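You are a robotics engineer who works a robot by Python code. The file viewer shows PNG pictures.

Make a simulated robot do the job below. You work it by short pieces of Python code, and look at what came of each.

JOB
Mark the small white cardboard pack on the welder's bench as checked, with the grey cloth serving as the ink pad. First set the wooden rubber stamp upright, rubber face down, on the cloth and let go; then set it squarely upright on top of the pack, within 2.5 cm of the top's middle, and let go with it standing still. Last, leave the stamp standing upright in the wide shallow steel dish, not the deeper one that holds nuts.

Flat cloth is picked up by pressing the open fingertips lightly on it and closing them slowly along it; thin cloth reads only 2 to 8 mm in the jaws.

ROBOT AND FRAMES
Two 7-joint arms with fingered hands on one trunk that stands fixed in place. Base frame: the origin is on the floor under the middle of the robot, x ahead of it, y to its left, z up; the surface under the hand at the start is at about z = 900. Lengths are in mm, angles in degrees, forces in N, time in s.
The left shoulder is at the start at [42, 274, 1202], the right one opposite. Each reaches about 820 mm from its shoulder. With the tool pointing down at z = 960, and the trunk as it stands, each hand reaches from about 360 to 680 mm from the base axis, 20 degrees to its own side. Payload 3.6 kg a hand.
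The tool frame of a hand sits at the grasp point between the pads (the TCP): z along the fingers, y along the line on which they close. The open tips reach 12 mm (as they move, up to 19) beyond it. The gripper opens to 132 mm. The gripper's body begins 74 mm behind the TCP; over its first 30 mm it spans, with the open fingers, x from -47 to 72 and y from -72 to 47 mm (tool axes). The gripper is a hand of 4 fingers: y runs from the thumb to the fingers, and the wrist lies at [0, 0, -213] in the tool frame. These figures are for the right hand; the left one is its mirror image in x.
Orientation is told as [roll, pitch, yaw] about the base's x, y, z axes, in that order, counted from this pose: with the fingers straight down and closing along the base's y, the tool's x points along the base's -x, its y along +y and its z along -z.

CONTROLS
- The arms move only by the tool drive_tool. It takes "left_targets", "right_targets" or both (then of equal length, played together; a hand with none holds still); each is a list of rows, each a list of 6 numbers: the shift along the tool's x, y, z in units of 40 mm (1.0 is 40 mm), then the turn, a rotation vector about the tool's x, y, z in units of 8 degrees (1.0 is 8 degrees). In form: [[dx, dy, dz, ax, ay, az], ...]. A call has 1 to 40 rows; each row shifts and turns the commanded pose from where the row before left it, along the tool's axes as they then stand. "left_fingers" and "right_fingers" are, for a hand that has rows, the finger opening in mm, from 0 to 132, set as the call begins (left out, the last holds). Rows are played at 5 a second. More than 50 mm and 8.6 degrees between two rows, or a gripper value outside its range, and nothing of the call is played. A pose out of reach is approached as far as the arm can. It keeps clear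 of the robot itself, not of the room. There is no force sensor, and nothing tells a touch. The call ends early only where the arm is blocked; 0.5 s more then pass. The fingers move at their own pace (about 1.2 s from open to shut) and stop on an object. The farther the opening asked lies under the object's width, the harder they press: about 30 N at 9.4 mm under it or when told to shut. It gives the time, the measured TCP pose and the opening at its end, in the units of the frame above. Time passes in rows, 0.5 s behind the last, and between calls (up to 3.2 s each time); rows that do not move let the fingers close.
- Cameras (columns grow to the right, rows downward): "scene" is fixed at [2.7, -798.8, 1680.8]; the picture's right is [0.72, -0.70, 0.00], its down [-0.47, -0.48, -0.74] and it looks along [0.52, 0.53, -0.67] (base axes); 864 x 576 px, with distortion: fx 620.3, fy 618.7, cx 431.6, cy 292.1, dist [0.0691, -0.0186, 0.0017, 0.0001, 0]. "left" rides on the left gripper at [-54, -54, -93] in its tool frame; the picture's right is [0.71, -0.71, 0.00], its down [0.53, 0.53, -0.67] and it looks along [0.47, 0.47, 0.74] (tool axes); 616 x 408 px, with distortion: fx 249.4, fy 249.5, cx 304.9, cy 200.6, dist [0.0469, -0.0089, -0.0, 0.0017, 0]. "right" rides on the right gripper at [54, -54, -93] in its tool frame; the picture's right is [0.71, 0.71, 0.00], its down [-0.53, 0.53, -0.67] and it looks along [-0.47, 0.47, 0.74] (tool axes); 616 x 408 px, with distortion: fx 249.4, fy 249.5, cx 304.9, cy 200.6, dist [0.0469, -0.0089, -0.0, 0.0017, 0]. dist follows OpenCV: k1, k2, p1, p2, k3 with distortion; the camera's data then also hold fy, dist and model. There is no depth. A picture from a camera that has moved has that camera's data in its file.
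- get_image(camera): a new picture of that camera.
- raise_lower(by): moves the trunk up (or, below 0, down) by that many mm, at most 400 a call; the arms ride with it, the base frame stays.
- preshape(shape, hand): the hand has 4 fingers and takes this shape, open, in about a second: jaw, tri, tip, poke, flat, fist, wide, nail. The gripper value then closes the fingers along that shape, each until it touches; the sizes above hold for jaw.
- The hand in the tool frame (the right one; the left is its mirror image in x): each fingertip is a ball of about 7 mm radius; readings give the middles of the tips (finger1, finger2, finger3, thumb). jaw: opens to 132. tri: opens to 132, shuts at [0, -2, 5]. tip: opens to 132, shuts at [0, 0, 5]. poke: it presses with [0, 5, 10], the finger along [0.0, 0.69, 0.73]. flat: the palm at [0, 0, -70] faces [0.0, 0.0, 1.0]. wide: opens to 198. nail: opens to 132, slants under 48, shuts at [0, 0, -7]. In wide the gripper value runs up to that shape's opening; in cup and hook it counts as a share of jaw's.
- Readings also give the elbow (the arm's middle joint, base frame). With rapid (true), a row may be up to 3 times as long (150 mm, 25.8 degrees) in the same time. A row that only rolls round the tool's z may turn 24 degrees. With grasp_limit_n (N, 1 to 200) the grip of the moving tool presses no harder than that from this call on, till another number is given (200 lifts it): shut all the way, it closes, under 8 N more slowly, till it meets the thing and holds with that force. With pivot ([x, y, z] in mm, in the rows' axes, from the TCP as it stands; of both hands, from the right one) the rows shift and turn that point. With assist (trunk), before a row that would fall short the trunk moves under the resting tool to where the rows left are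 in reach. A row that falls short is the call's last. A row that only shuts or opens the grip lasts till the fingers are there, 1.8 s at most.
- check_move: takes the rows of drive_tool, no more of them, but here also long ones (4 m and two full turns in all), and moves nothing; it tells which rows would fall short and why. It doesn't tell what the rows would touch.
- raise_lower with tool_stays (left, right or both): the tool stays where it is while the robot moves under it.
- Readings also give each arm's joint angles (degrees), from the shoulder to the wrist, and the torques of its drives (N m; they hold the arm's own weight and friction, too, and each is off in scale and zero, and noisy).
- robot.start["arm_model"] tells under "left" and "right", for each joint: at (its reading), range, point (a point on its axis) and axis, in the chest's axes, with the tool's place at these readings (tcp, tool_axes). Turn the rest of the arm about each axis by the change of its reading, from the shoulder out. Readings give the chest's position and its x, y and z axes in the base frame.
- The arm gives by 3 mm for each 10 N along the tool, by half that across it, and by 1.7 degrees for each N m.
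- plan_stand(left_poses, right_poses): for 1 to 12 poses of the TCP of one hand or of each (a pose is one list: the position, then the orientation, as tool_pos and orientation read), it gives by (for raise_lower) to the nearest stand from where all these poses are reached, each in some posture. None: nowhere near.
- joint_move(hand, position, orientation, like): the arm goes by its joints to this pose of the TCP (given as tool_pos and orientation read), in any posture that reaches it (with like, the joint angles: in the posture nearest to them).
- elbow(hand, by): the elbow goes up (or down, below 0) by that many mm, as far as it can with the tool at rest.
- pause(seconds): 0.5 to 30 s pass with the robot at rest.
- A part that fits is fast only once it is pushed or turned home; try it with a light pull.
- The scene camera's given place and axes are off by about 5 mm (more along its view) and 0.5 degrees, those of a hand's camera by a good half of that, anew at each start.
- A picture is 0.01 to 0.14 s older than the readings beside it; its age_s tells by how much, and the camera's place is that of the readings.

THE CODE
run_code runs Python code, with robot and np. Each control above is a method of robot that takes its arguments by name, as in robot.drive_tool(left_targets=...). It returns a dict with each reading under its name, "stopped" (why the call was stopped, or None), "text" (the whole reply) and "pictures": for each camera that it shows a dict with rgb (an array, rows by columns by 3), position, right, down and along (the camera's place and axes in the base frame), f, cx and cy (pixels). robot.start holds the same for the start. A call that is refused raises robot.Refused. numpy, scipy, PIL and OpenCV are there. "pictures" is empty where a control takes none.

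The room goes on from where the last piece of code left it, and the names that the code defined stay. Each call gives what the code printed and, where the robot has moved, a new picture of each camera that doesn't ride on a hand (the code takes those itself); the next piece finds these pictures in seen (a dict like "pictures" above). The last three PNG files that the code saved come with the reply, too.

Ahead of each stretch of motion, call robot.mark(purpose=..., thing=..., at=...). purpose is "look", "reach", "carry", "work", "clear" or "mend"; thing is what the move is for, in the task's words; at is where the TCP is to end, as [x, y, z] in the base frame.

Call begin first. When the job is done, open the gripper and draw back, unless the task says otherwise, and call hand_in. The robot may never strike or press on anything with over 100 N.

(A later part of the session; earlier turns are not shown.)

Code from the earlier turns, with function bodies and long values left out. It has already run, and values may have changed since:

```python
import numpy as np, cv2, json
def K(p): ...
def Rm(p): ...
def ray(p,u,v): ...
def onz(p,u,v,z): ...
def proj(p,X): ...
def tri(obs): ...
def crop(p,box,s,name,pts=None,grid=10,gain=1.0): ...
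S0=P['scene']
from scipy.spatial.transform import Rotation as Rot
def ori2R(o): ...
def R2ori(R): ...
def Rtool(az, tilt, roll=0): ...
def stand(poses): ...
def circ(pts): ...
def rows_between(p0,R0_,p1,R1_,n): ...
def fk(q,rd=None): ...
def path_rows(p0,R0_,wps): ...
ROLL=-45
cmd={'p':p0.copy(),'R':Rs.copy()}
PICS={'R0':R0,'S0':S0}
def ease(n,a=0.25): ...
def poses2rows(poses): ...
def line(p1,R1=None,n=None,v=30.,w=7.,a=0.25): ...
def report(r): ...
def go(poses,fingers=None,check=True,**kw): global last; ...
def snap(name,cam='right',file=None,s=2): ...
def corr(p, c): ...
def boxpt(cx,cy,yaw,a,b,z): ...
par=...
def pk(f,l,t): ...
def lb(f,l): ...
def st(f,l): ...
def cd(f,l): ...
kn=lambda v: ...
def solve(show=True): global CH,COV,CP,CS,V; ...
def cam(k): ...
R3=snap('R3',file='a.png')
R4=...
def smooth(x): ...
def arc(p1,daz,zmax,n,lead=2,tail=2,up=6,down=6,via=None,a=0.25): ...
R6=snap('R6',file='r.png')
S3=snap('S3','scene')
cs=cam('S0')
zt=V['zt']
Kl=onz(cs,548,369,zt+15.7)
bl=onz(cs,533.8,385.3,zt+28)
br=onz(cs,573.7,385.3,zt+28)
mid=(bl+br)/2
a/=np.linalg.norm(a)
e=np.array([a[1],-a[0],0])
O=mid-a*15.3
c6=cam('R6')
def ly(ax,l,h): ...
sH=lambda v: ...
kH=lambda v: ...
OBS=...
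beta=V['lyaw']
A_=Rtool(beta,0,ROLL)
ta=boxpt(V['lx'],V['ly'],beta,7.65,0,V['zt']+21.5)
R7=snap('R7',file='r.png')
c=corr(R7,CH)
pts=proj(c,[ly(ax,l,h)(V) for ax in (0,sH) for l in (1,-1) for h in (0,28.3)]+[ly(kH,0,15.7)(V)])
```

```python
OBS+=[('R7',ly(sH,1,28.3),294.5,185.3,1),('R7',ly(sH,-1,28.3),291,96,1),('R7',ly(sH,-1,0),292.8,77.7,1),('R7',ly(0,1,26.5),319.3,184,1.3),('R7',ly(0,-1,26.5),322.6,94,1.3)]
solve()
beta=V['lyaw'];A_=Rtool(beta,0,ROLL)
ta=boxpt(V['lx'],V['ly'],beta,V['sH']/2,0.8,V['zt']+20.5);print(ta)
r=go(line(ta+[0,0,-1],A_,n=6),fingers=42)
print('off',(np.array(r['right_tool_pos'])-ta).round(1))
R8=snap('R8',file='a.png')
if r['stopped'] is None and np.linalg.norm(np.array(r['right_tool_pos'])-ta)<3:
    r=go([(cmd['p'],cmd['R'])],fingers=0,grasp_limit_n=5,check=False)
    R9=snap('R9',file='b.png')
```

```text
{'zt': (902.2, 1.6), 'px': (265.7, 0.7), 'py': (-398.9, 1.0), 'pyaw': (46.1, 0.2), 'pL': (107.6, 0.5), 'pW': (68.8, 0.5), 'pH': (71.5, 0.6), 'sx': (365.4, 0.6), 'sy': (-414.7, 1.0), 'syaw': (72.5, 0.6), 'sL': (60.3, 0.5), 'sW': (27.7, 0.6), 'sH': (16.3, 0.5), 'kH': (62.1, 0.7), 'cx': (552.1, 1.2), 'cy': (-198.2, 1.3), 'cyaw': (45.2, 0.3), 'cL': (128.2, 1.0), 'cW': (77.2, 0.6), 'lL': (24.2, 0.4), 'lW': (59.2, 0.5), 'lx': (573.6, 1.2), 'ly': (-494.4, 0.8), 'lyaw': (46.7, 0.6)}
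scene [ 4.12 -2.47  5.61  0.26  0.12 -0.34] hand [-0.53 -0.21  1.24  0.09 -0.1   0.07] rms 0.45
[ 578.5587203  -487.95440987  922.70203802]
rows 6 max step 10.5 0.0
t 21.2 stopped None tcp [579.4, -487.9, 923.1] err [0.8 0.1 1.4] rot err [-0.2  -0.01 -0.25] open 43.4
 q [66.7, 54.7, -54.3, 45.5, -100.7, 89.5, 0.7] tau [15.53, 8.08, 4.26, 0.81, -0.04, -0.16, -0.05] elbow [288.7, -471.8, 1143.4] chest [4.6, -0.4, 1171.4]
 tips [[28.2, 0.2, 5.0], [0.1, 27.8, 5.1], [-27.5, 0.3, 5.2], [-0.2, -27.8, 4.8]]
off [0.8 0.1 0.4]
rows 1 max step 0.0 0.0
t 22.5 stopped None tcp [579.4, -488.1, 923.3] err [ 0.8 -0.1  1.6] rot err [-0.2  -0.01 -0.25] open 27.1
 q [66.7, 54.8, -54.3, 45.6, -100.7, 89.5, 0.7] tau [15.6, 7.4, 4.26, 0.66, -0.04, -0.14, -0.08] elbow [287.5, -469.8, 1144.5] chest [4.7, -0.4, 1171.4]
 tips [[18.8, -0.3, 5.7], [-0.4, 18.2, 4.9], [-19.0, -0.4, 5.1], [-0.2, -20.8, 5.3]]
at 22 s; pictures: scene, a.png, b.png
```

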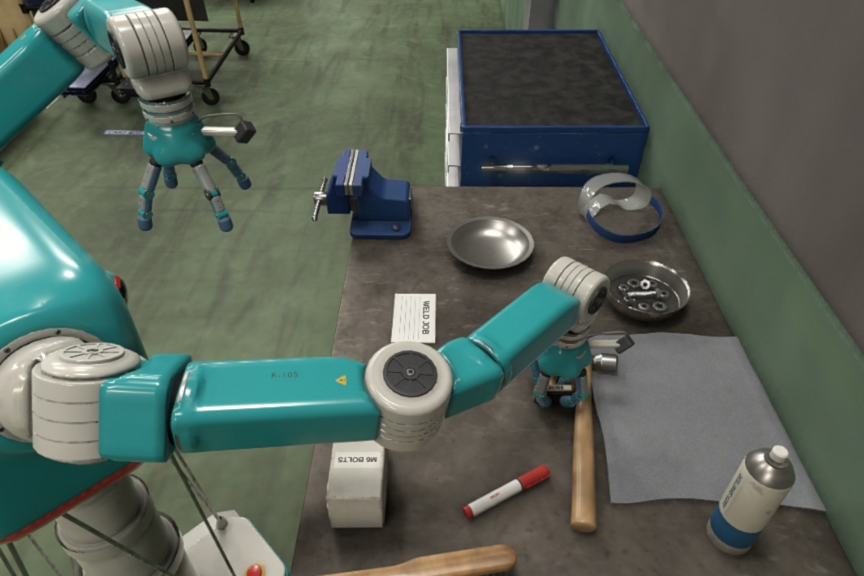

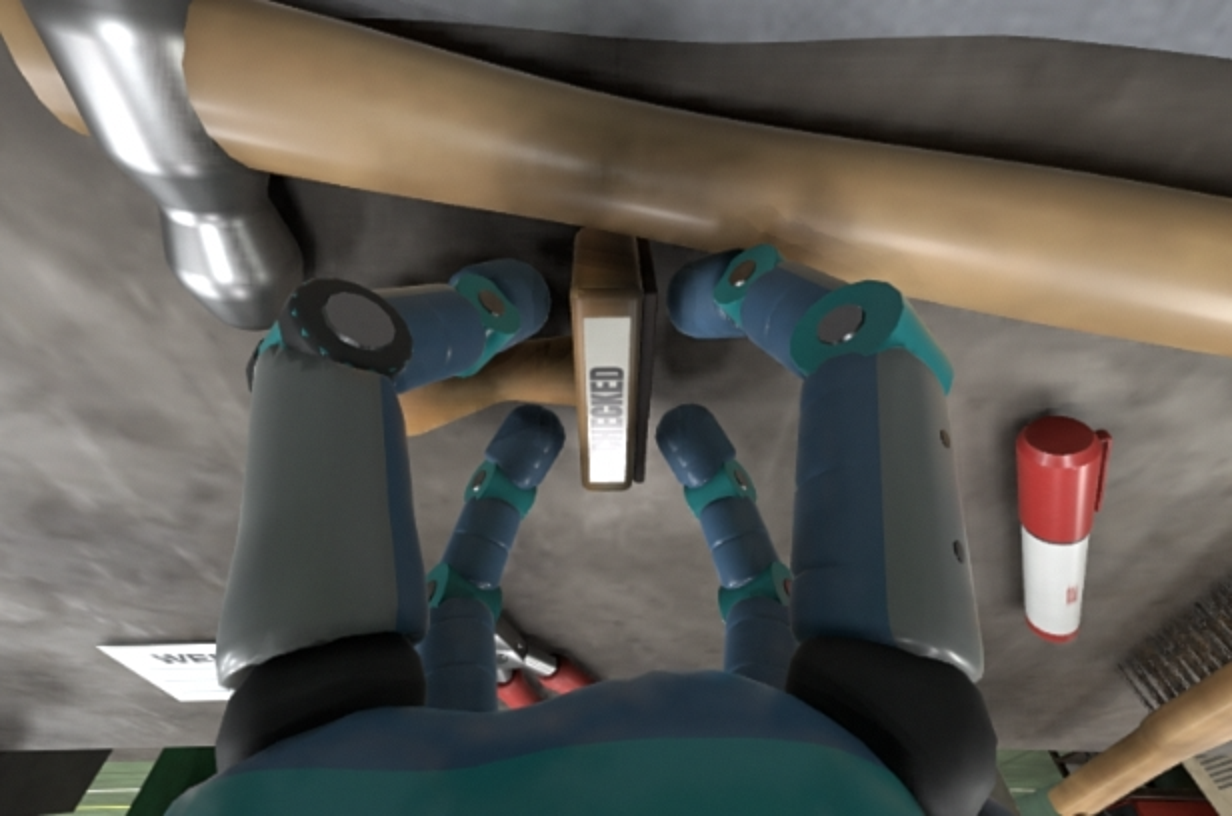

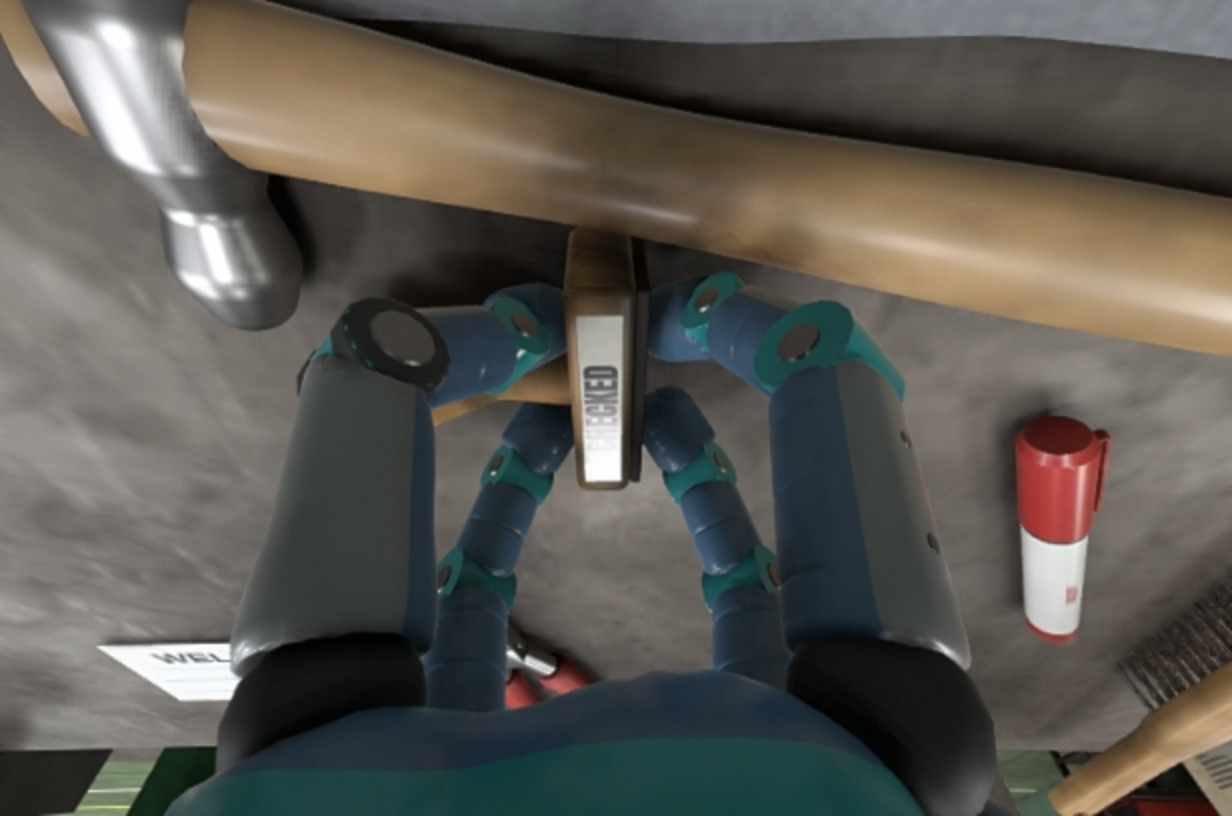

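```python
zA=cmd['p'][2]
robot.mark(purpose='mend',thing='wooden rubber stamp, to a free part of the bench',at=[444,-469,923])
r=go(arc([444,-469,zA+6],0,zA+10,8,lead=1,tail=0,up=3,down=3))
R10=snap('R10',file='a.png')
crop(R9,(200,100,400,260),6,'b.png',gain=1.3)
crop(R10,(200,100,400,260),6,'c.png',gain=1.3)
```

```text
rows 9 max step 20.6 0.0
t 24.8 stopped None tcp [444.0, -468.7, 927.5] err [ 0.   0.3 -0.2] rot err [-0.2  -0.01 -0.25] open 27.8
 q [47.7, 80.2, -48.2, 95.8, -92.8, 85.9, 24.1] tau [11.44, 8.83, 6.11, -0.3, 0.02, 0.0, -0.12] elbow [171.5, -566.1, 1165.2] chest [4.6, -0.4, 1171.4]
 tips [[18.8, -0.3, 5.7], [0.1, 19.0, 5.3], [-19.0, -0.4, 5.1], [0.0, -18.6, 4.9]]
at 25 s; pictures: scene, a.png, b.png, c.png
```

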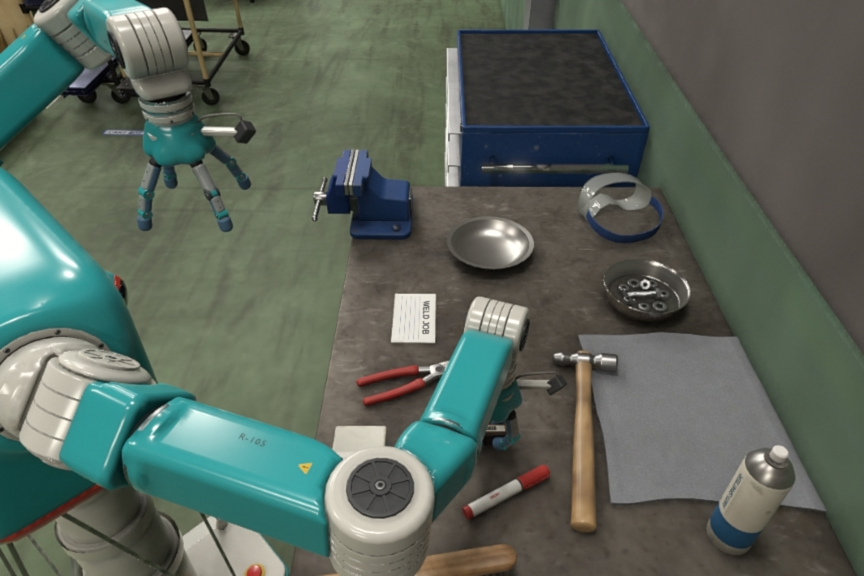

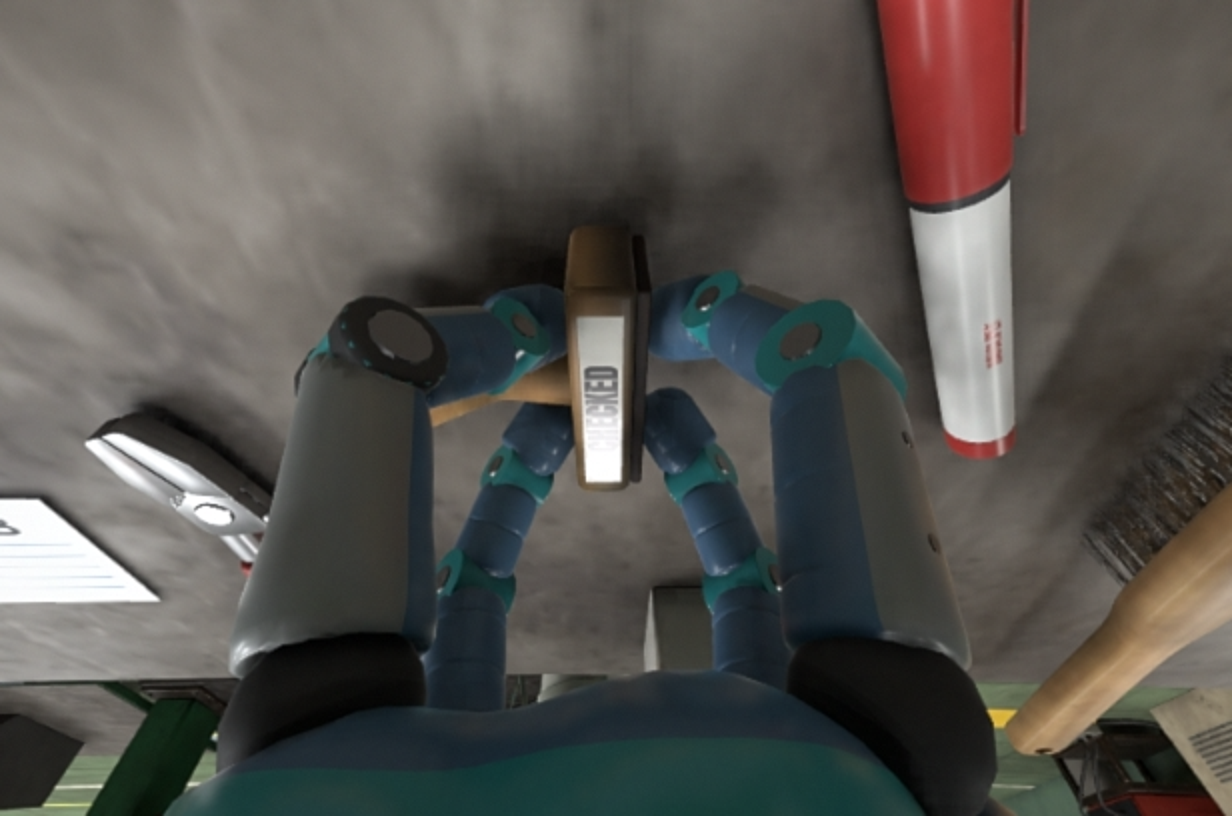

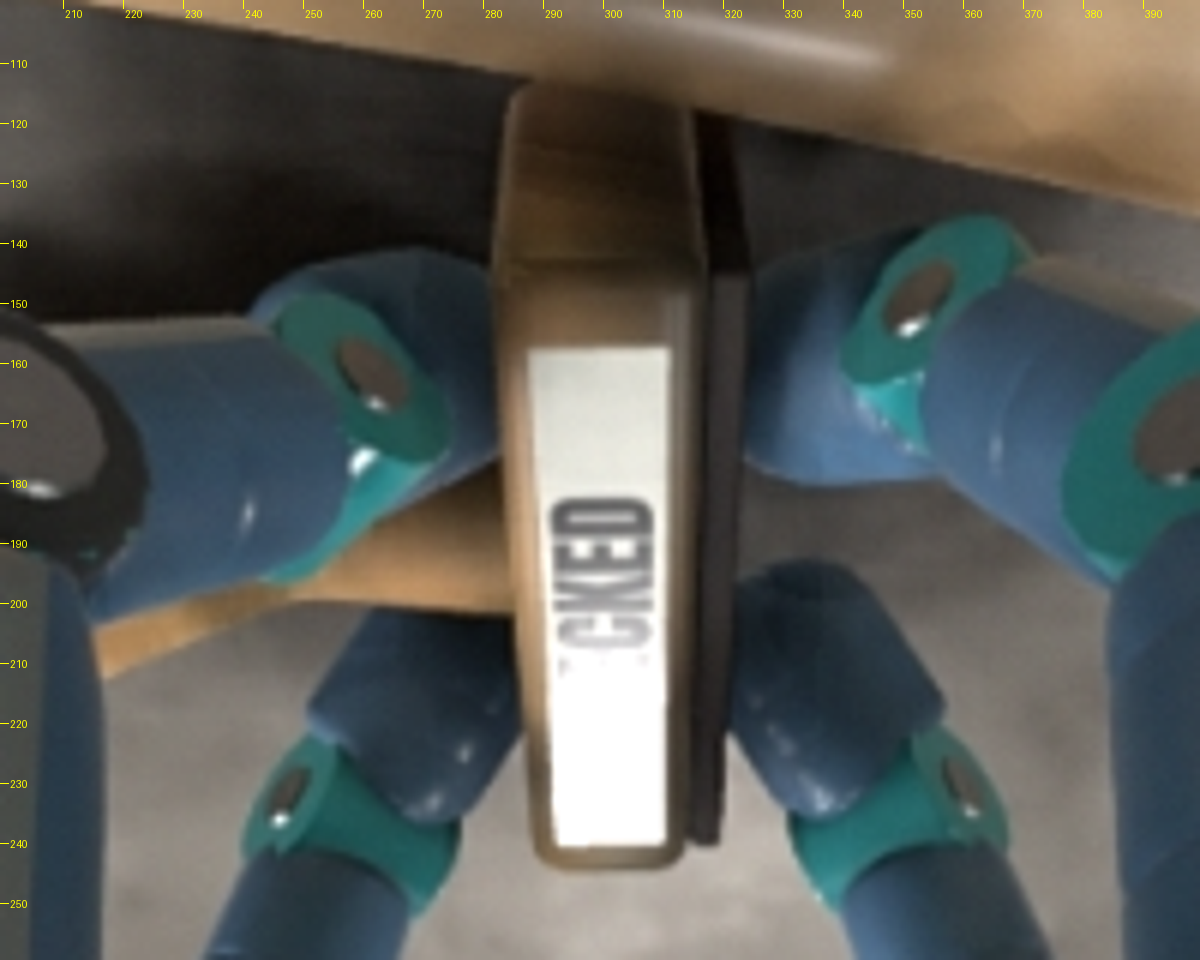

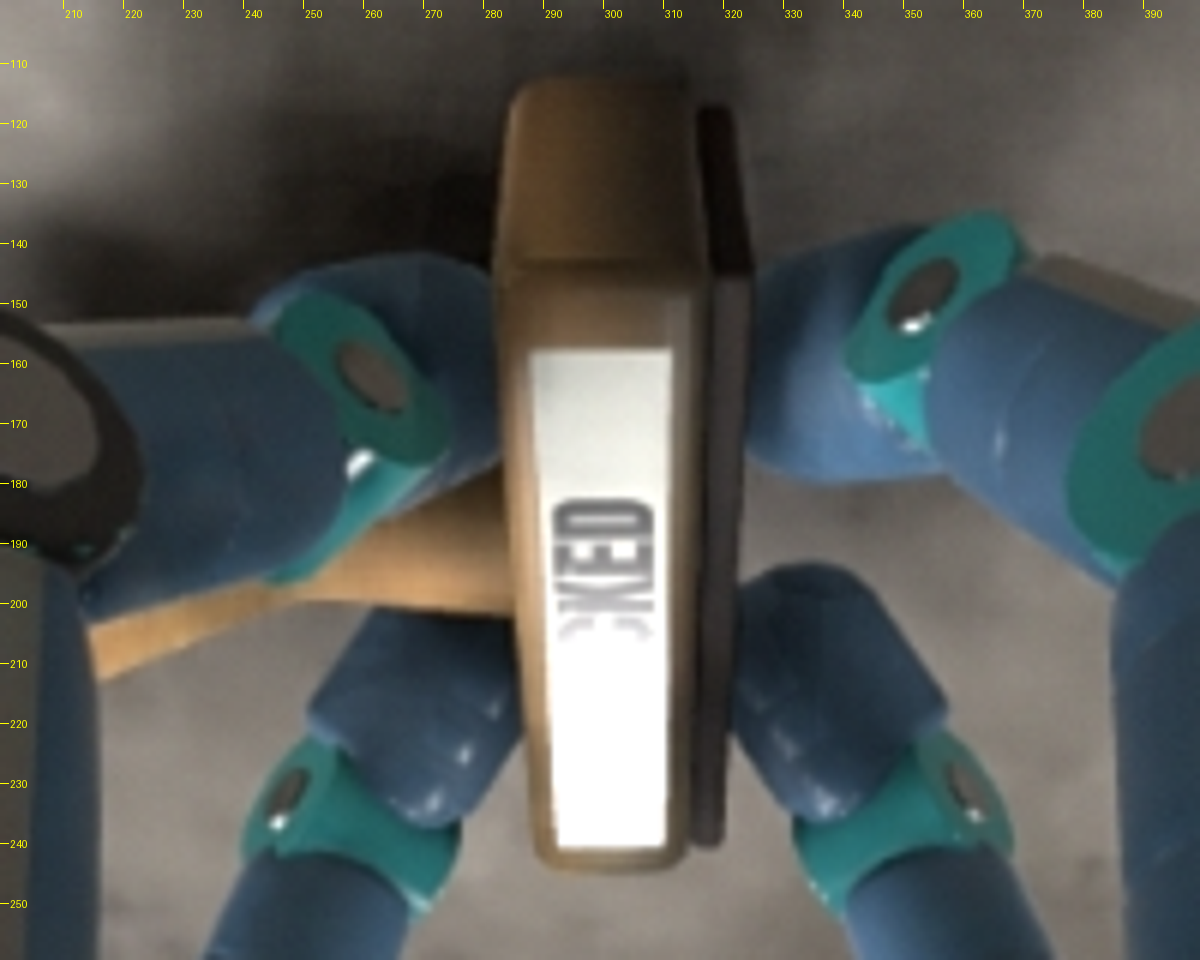

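```python
def toolcam(p):
    c=corr(p,CH);q=dict(c);Rt=p['Rt']
    q['position']=Rt.T@(c['position']-p['tcp'])
    for k in ('right','down','along'): q[k]=Rt.T@c[k]
    return q
def ony(q,u,v,y):
    o,d=ray(q,u,v);return (o+d*(y-o[1])/d[1]).round(1)
q=toolcam(R4);print(q['position'].round(1))
for nm,pts in {'open96':[(469.5,148.5),(426.5,99)],'open64':[(445,153.5),(394,120.5)],'open43':[(421,162),(371,137)],'open29':[(400,171),(355,146)],'shut':[(362.5,192),(327,169.5)]}.items():
    print(nm,'PIP',ony(q,*pts[0],-8),'DIP',ony(q,*pts[1],-7))
print('PIP outline',[ony(q,u,v,-8) for u,v in [(377.5,181),(390,160),(412,148.5),(427,158),(420,178)]],'back',ony(q,453,195,0))
print('prox outer',[ony(q,u,v,0) for u,v in [(453,195),(470,260),(483,330)]])
for k in ('R8','R9','R10'):
    q=toolcam(PICS[k]);print(k,PICS[k]['tcp'])
```

```text
[ 53.3 -54.8 -90. ]
open96 PIP [ 58.2  -8.  -39.9] DIP [58.9 -7.  -9.6]
open64 PIP [ 54.  -8. -37.] DIP [48.1 -7.  -7.8]
open43 PIP [ 48.6  -8.  -34.9] DIP [38.9 -7.  -7. ]
open29 PIP [ 43.1  -8.  -33.3] DIP [32.1 -7.  -4.9]
shut PIP [ 30.8  -8.  -31.9] DIP [17.8 -7.  -5.9]
PIP outline [array([ 36.3,  -8. , -31.5]), array([ 41.9,  -8. , -26.5]), array([ 48.5,  -8. , -27.9]), array([ 50.3,  -8. , -34.8]), array([ 46.6,  -8. , -39.8])] back [ 50.    0.  -42.5]
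prox outer [array([ 50. ,   0. , -42.5]), array([ 45.9,   0. , -59.5]), array([ 42. ,   0. , -71.9])]
R8 [ 579.4 -487.9  923.1]
R9 [ 579.4 -488.1  923.3]
R10 [ 444.  -468.7  927.5]
at 25 s; pictures: none, as the robot has not moved
```

```python
r=go(line([444,-469,922.6],n=2))
tcp=np.array(r['right_tool_pos']);a=np.array([np.cos(np.radians(beta)),np.sin(np.radians(beta)),0]);lft=np.array([-a[1],a[0],0])
O=tcp-8.1*a-0.5*lft;O[2]=901.5
B_=Rtool(beta,-5,ROLL)
tb=O+55*a+[0,0,10.5]-5.3*B_[:,2];print('tb',tb)
robot.mark(purpose='mend',thing='handle of the lying wooden rubber stamp',at=[float(x) for x in tb.round()])
pa=cmd['p'].copy();Ra=cmd['R'].copy();rv=Rot.from_matrix(Ra.T@B_).as_rotvec()
S_=[0,0,0,0.02,0.2,0.55,0.88,1,1,1];Z_=[0,0,8,20,27,28,26,18,10,5]
ps=[(np.r_[(pa+(tb-pa)*s)[:2],pa[2]+z],Ra@Rot.from_rotvec(rv*s).as_matrix()) for s,z in zip(S_,Z_)][:8]
r=go(ps,fingers=49)
R11=snap('R11',file='a.png')
c=corr(R11,CH);pts=proj(c,[O+ax*a+l*lft+[0,0,h] for ax in (0,16.3) for l in (30.2,-30.2) for h in (0,28)]+[O+61.4*a+[0,0,15.7]]);print(pts.round(1))
crop(R11,(230,80,450,260),6,'b.png',pts=pts,gain=1.3)
```

```text
rows 2 max step 2.6 0.0
t 25.7 stopped None tcp [444.1, -468.6, 923.3] err [0.1 0.4 0.7] rot err [-0.3  -0.01 -0.25] open 27.6
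 q [47.3, 79.9, -48.4, 95.7, -93.2, 85.4, 24.1] tau [10.54, 9.46, 6.07, 0.14, -0.06, -0.1, -0.07] elbow [173.2, -563.7, 1165.4] chest [4.5, -0.4, 1171.4]
 tips [[18.8, -0.3, 5.7], [0.1, 19.0, 5.3], [-19.0, -0.4, 5.1], [0.0, -18.6, 4.9]]
tb [ 476.91678551 -434.44651453  917.2798319 ]
rows 8 max step 16.7 1.7
t 28.5 stopped None tcp [475.8, -435.0, 941.6] err [-1.1 -0.6  1. ] rot err [ 0.24 -0.13 -0.15] open 49.1
 q [56.8, 70.7, -51.5, 89.1, -96.4, 95.2, 27.2] tau [12.16, 8.22, 5.96, 0.49, -0.13, -0.11, -0.08] elbow [219.8, -531.5, 1156.4] chest [4.6, -0.4, 1171.4]
 tips [[30.3, -0.5, 4.7], [0.3, 30.8, 5.4], [-31.5, -0.2, 4.2], [0.2, -30.8, 5.2]]
[[383.2 183. ]
 [398.2 211.6]
 [407.9  90.3]
 [432.9 112.3]
 [359.6 184.4]
 [371.2 213.3]
 [376.7  91.8]
 [395.7 114.3]
 [292.9 163.3]]
at 29 s; pictures: scene, a.png, b.png
```

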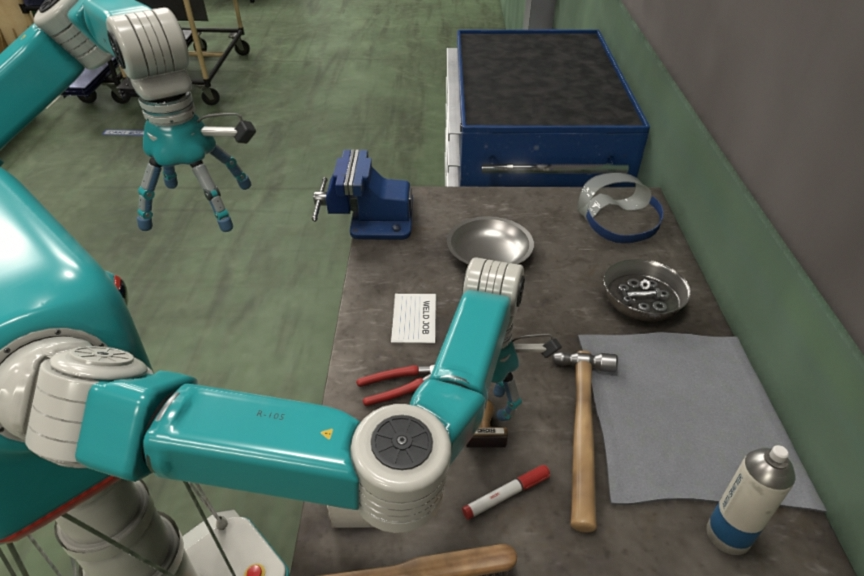

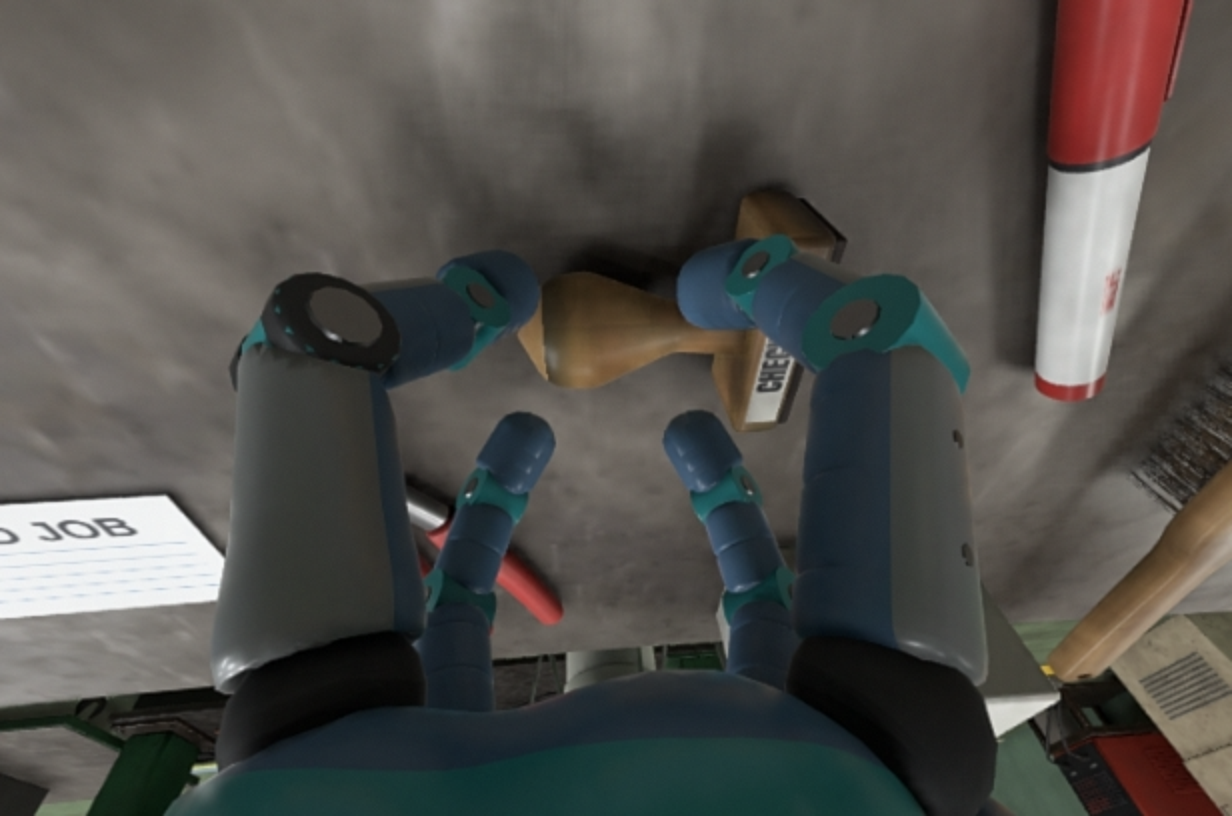

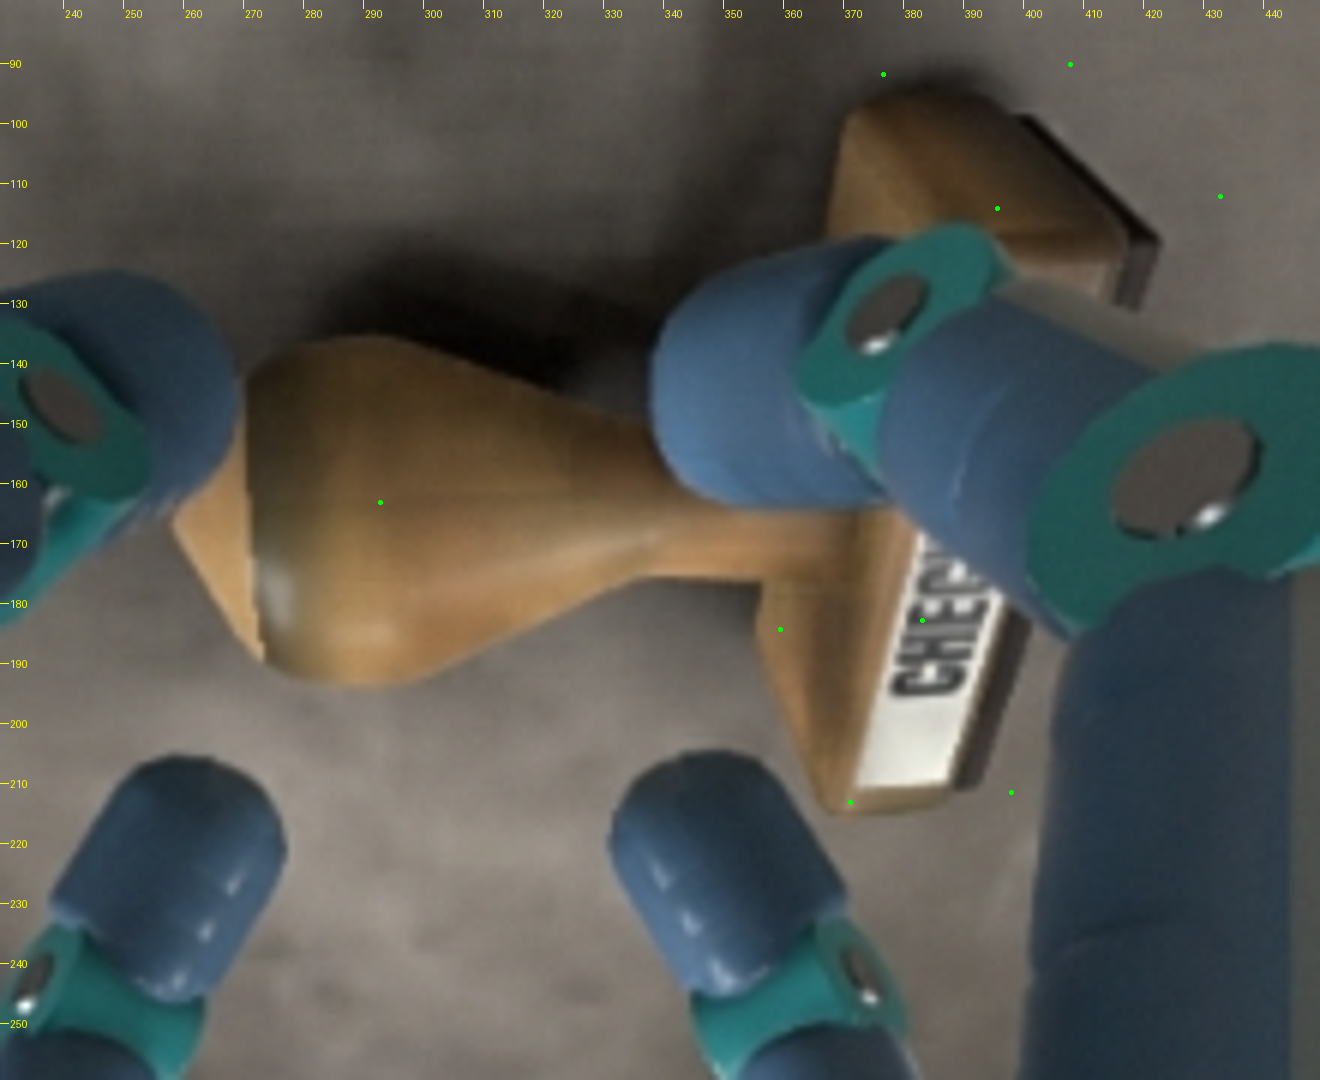

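```python
c=corr(R11,CH)
def loc(X): return np.array([(X-O)@a,(X-O)@lft]).round(1)
for nm,(u,v,h) in {'apex':(258,166.5,16),'top far':(367.5,215,28),'near bottom':(370.5,95.5,0),'rubber near':(423,120,26.5),'rubber far':(392.5,211,26.5),'label1':(372,211,28),'label2':(387.5,209.7,28)}.items(): print(nm,loc(onz(c,u,v,901.5+h)))
up=[(270.5,143.5),(276,138.3),(284,135.7),(292,135.2),(300,137.3),(315,142.7),(328,147.7),(336,149)]
dn=[(273.5,190),(280,193.3),(288,194),(297,193),(310,188),(325,180.5),(335,175.7),(345,175.7),(356,176.5)]
A0=O+[0,0,15.3]
for nm,L_ in (('up',up),('dn',dn)):
    out=[]
    for u,v in L_:
        o,d=ray(c,u,v);n=np.cross(a,d);n/=np.linalg.norm(n)
        M=np.c_[a,-d,n];s=np.linalg.solve(M,o-A0);out.append((round(float(s[0]),1),round(float(s[2]),1)))
    print(nm,out)
```

```text
apex [80.3  0.7]
top far [18.3 31.4]
near bottom [ 19.2 -28.5]
rubber near [  2.4 -26.2]
rubber far [ 2.7 30.9]
label1 [16.2 28.3]
label2 [ 6.9 28. ]
up [(72.7, -10.8), (69.6, -13.3), (65.3, -14.4), (61.0, -14.5), (56.8, -13.3), (48.9, -10.1), (41.9, -7.1), (37.5, -6.2)]
dn [(72.8, 14.2), (69.4, 16.2), (65.1, 16.8), (60.1, 16.5), (52.8, 14.2), (44.2, 10.6), (38.5, 8.2), (32.9, 8.6), (26.8, 9.3)]
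at 29 s; pictures: none, as the robot has not moved
```

```python
O=O+2.3*a+1.2*lft
tb=O+53.8*a+[0,0,10.3]-5.3*B_[:,2];print('tb',tb)
r=go(line(tb+[0.7,0.4,-1.0],B_,n=4))
print('off',(np.array(r['right_tool_pos'])-tb).round(1))
R12=snap('R12',file='a.png')
if r['stopped'] is None and np.linalg.norm(np.array(r['right_tool_pos'])-tb)<2.5:
    r=go([(cmd['p'],cmd['R'])],fingers=0,grasp_limit_n=5,check=False)
    R13=snap('R13',file='b.png')
```

```text
tb [ 476.79648985 -432.8230833   917.0798319 ]
rows 4 max step 7.2 0.0
t 29.7 stopped None tcp [478.1, -432.9, 917.4] err [ 0.6 -0.5  1.3] rot err [ 0.24 -0.13 -0.15] open 49.1
 q [55.0, 69.3, -52.4, 88.3, -98.0, 92.8, 27.2] tau [13.05, 7.66, 5.73, 0.19, -0.18, -0.08, -0.04] elbow [222.0, -536.4, 1145.2] chest [4.6, -0.3, 1171.4]
 tips [[30.3, -0.5, 4.7], [0.3, 30.8, 5.4], [-31.5, -0.2, 4.2], [0.2, -30.8, 5.2]]
off [ 1.3 -0.1  0.3]
rows 1 max step 0.0 0.0
t 31.0 stopped None tcp [478.3, -432.9, 917.6] err [ 0.8 -0.5  1.5] rot err [ 0.14 -0.24 -0.14] open 28.6
 q [55.0, 69.3, -52.4, 88.4, -98.0, 92.8, 27.2] tau [12.32, 8.25, 5.91, 0.22, -0.09, -0.05, -0.06] elbow [222.0, -536.4, 1145.2] chest [4.6, -0.4, 1171.4]
 tips [[22.1, -0.1, 5.2], [-0.4, 21.0, 6.1], [-21.5, 0.0, 5.1], [0.4, -20.3, 5.1]]
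at 31 s; pictures: scene, a.png, b.png
```

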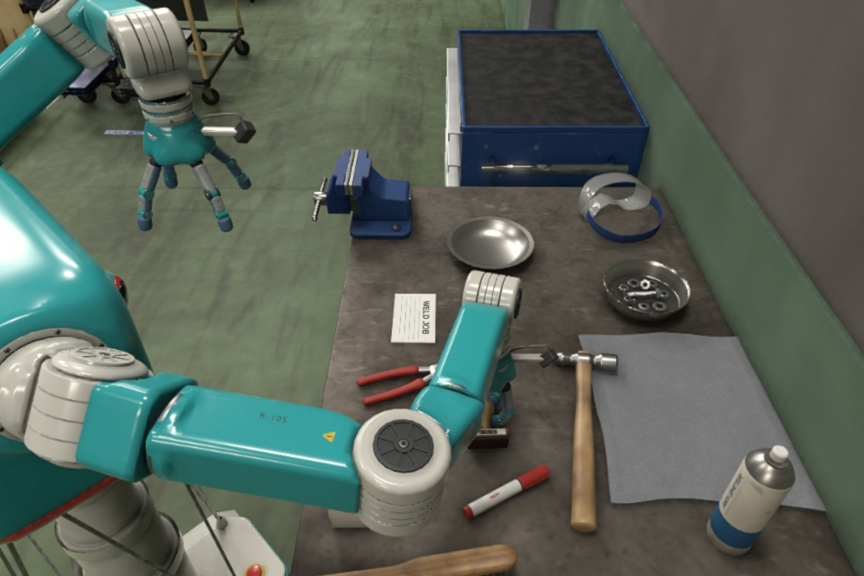

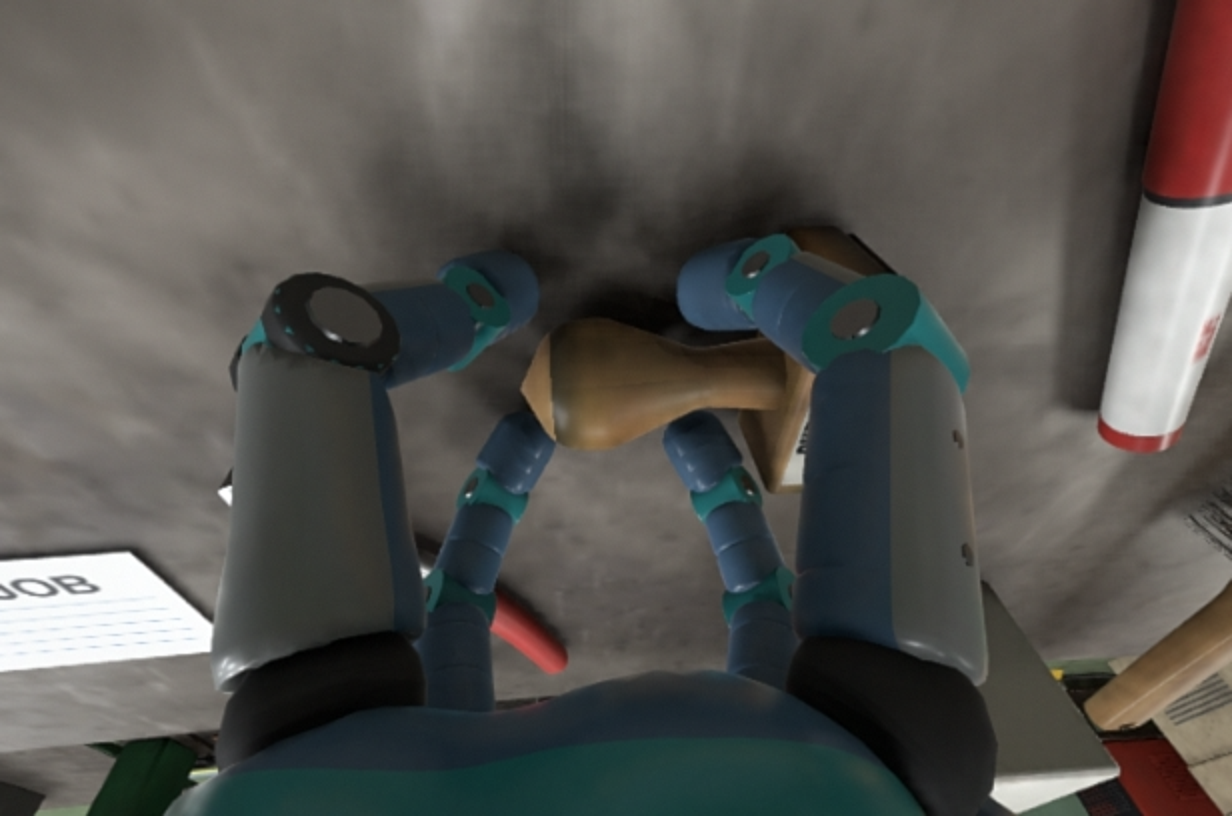

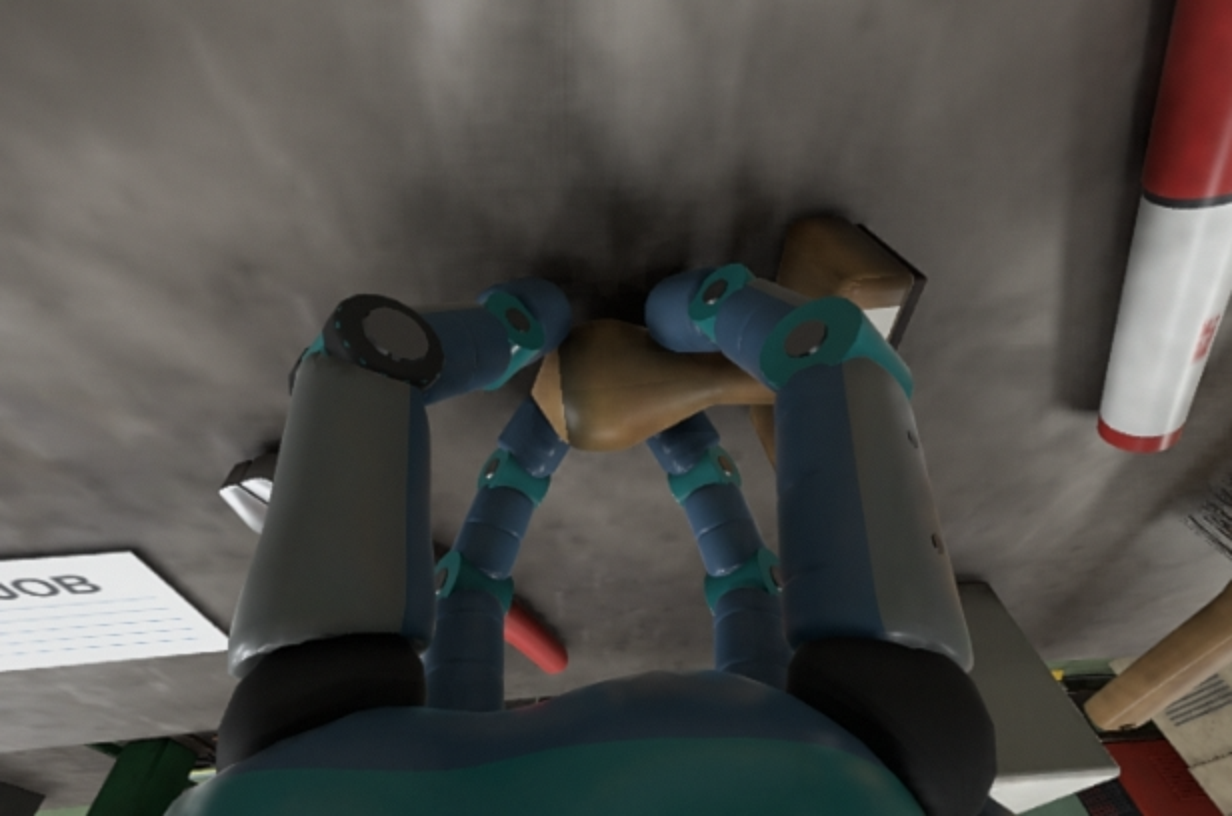

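```python
crop(R12,(240,100,480,260),5,'a.png',gain=1.7)
crop(R13,(240,100,480,260),5,'b.png',gain=1.7)
crop(R3,(240,100,480,260),5,'c.png',gain=1.4)
```

```text
at 31 s; pictures: a.png, b.png, c.png
```

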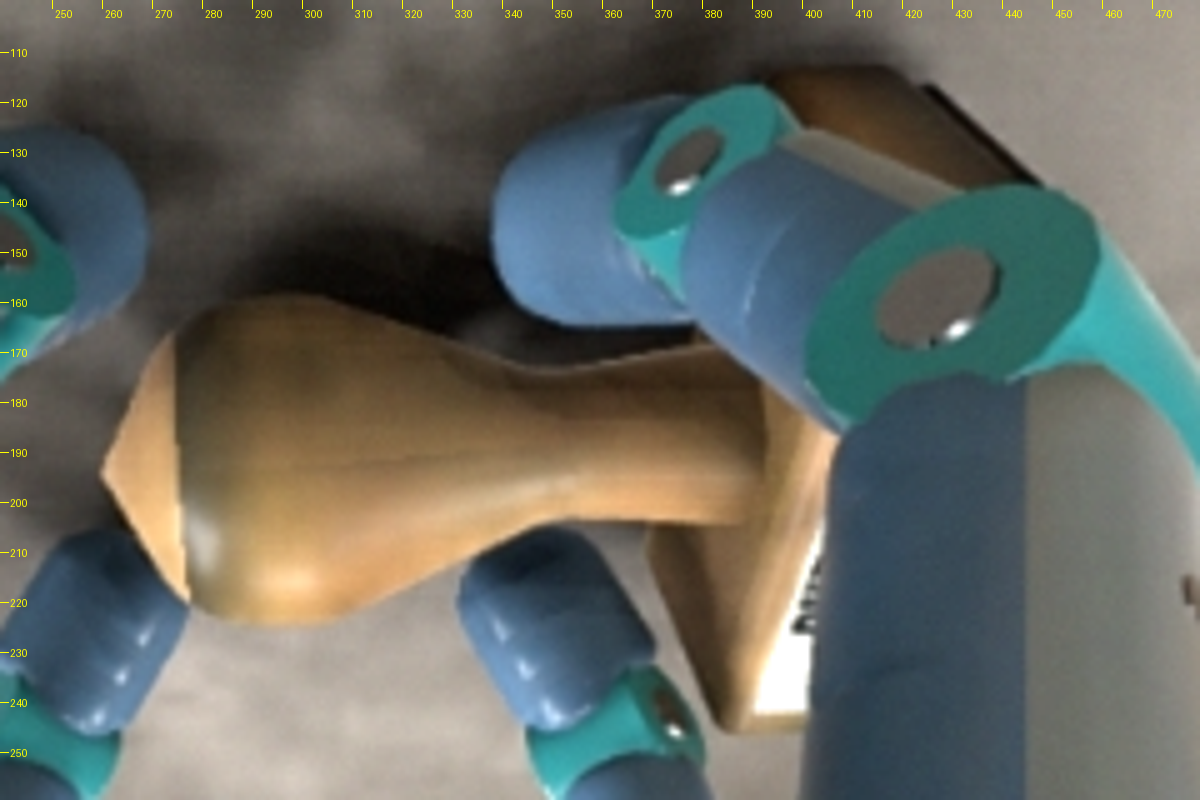

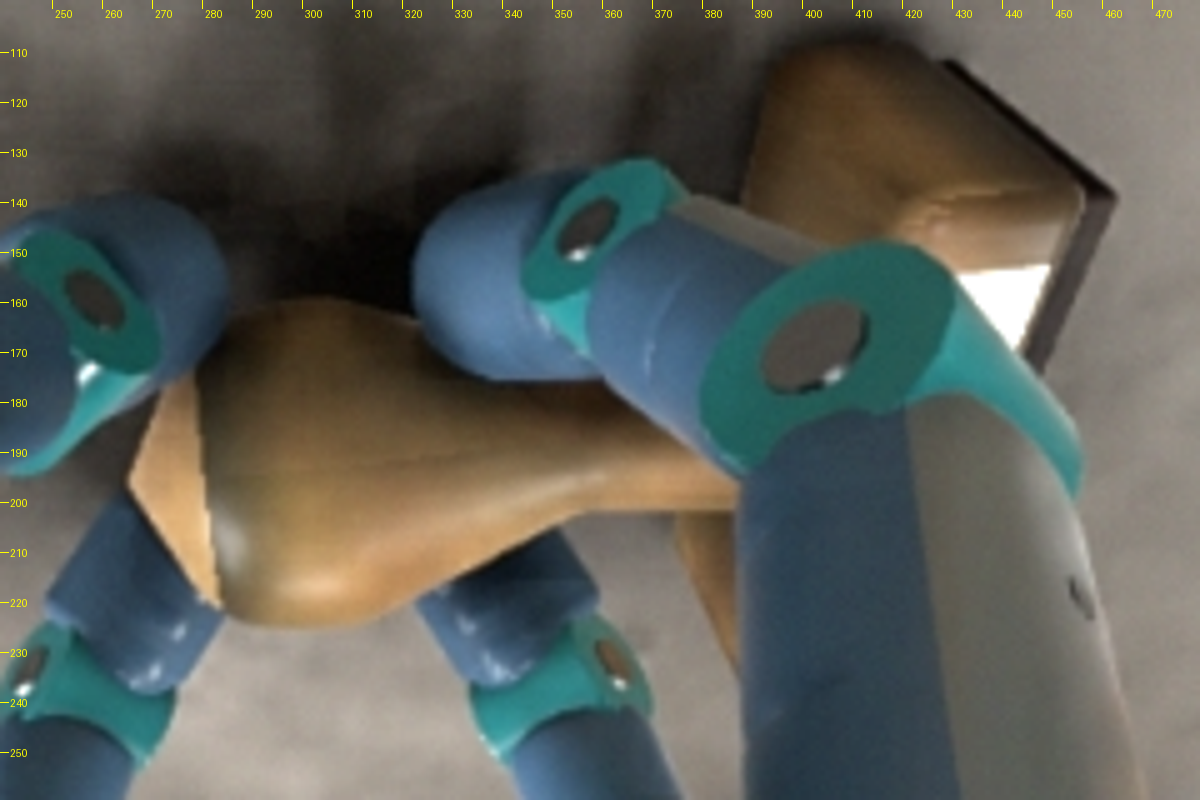

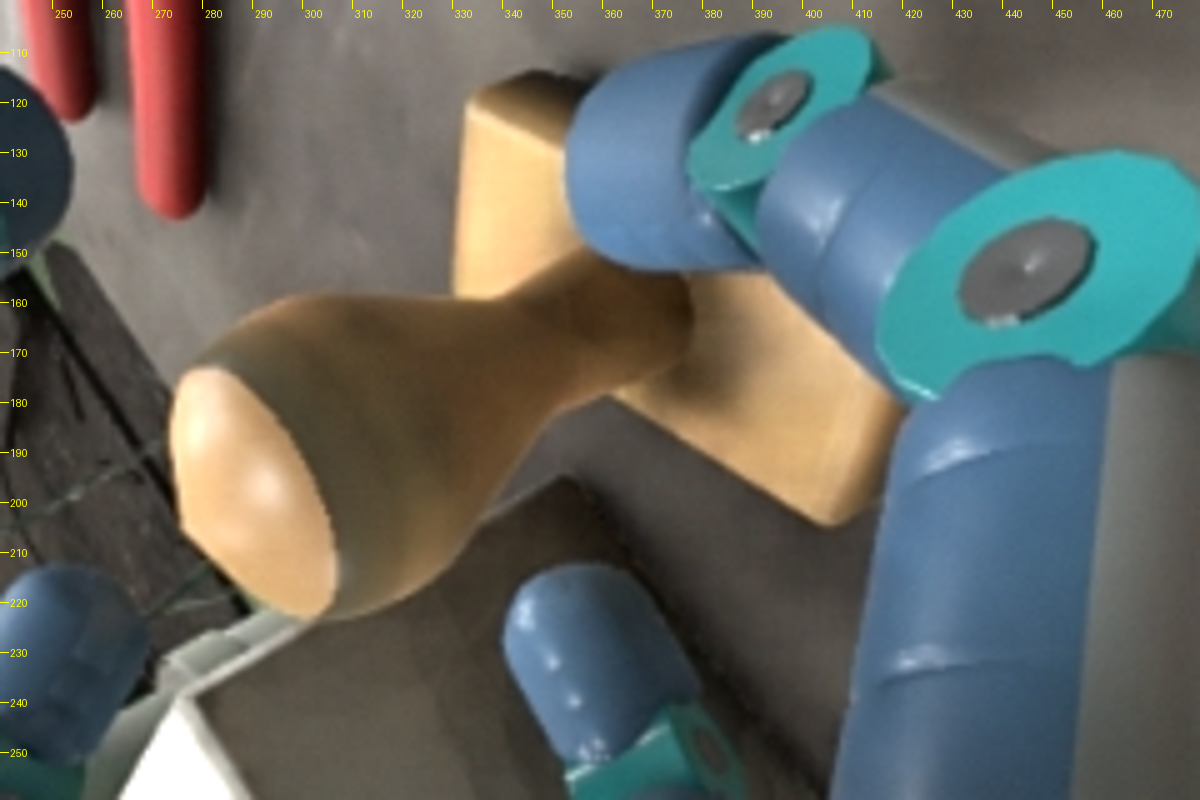

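```python
for k,p in PICS.items():
    if k[0]=='R' and 'tcp' in p: print(k,(p['Rt'].T@(p['position']-p['tcp'])).round(1),(p['Rt'].T@p['along']).round(3),(p['Rt'].T@p['right']).round(3))
rr=robot.get_image(camera='right');print({k:v for k,v in rr.items() if k not in('pictures','text')});print(rr['pictures']['right']['position'])
```

```text
R1 [ 54.9 -55.1 -90.5] [-0.471  0.474  0.744] [ 0.708  0.707 -0.003]
R2 [ 55.  -53.3 -92.9] [-0.473  0.469  0.746] [0.706 0.708 0.003]
R3 [ 53.6 -54.8 -91.4] [-0.472  0.474  0.743] [0.709 0.705 0.   ]
R4 [ 54.2 -54.9 -91.1] [-0.476  0.474  0.741] [0.707 0.708 0.002]
R5 [ 54.2 -54.  -91. ] [-0.472  0.472  0.745] [ 0.707  0.707 -0.001]
R6 [ 53.  -53.8 -92.6] [-0.472  0.473  0.744] [ 0.707  0.707 -0.001]
R7 [ 54.7 -54.7 -91.7] [-0.472  0.472  0.745] [ 0.707  0.708 -0.001]
R8 [ 54.  -54.1 -91.7] [-0.47   0.472  0.746] [ 0.707  0.707 -0.002]
R9 [ 54.1 -54.1 -91.7] [-0.47   0.471  0.746] [ 0.707  0.707 -0.001]
R10 [ 55.3 -54.  -92.8] [-0.472  0.472  0.744] [ 0.707  0.707 -0.   ]
R11 [ 52.8 -55.5 -92.2] [-0.472  0.473  0.744] [ 0.706  0.708 -0.002]
R12 [ 53.7 -54.1 -92.6] [-0.472  0.471  0.745] [ 0.707  0.708 -0.   ]
R13 [ 53.9 -54.2 -92.4] [-0.473  0.472  0.744] [0.707 0.708 0.   ]
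{'stopped': None, 'taken': ''}
[ 539.1 -479.6 1009.8]
at 31 s; pictures: none, as the robot has not moved
```

```python
p1=cmd['p']-7.0*a
r=go([(cmd['p'].copy(),cmd['R']),(cmd['p']-3.5*a,cmd['R']),(p1,cmd['R'])],fingers=46,check=False)
R14=snap('R14');crop(R14,(220,100,460,260),5,'a.png',gain=1.7)
r=go([(cmd['p'],cmd['R'])],fingers=0,grasp_limit_n=5,check=False)
R15=snap('R15');crop(R15,(220,100,460,260),5,'b.png',gain=1.7)
```

```text
rows 3 max step 3.5 0.0
t 32.9 stopped None tcp [471.8, -437.5, 917.6] err [-0.9  0.   1.5] rot err [ 0.14 -0.24 -0.14] open 43.8
 q [54.2, 70.5, -52.1, 89.3, -97.7, 92.4, 27.0] tau [11.93, 8.4, 5.97, -0.11, -0.03, -0.02, -0.11] elbow [215.3, -538.6, 1145.3] chest [4.7, -0.3, 1171.4]
 tips [[30.2, 0.4, 6.2], [0.3, 29.9, 6.2], [-30.3, -0.4, 5.1], [-0.1, -28.3, 6.0]]
rows 1 max step 0.0 0.0
t 34.0 stopped None tcp [471.8, -437.6, 917.4] err [-0.9 -0.1  1.3] rot err [ 0.14 -0.24 -0.14] open 27.9
 q [54.2, 70.4, -52.1, 89.3, -97.7, 92.4, 27.0] tau [12.37, 7.89, 5.95, 0.21, -0.11, -0.05, -0.09] elbow [215.3, -538.6, 1145.3] chest [4.6, -0.4, 1171.4]
 tips [[20.7, -0.4, 4.7], [0.3, 21.4, 6.1], [-21.8, -0.4, 5.5], [0.2, -20.4, 4.6]]
at 34 s; pictures: scene, a.png, b.png
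```

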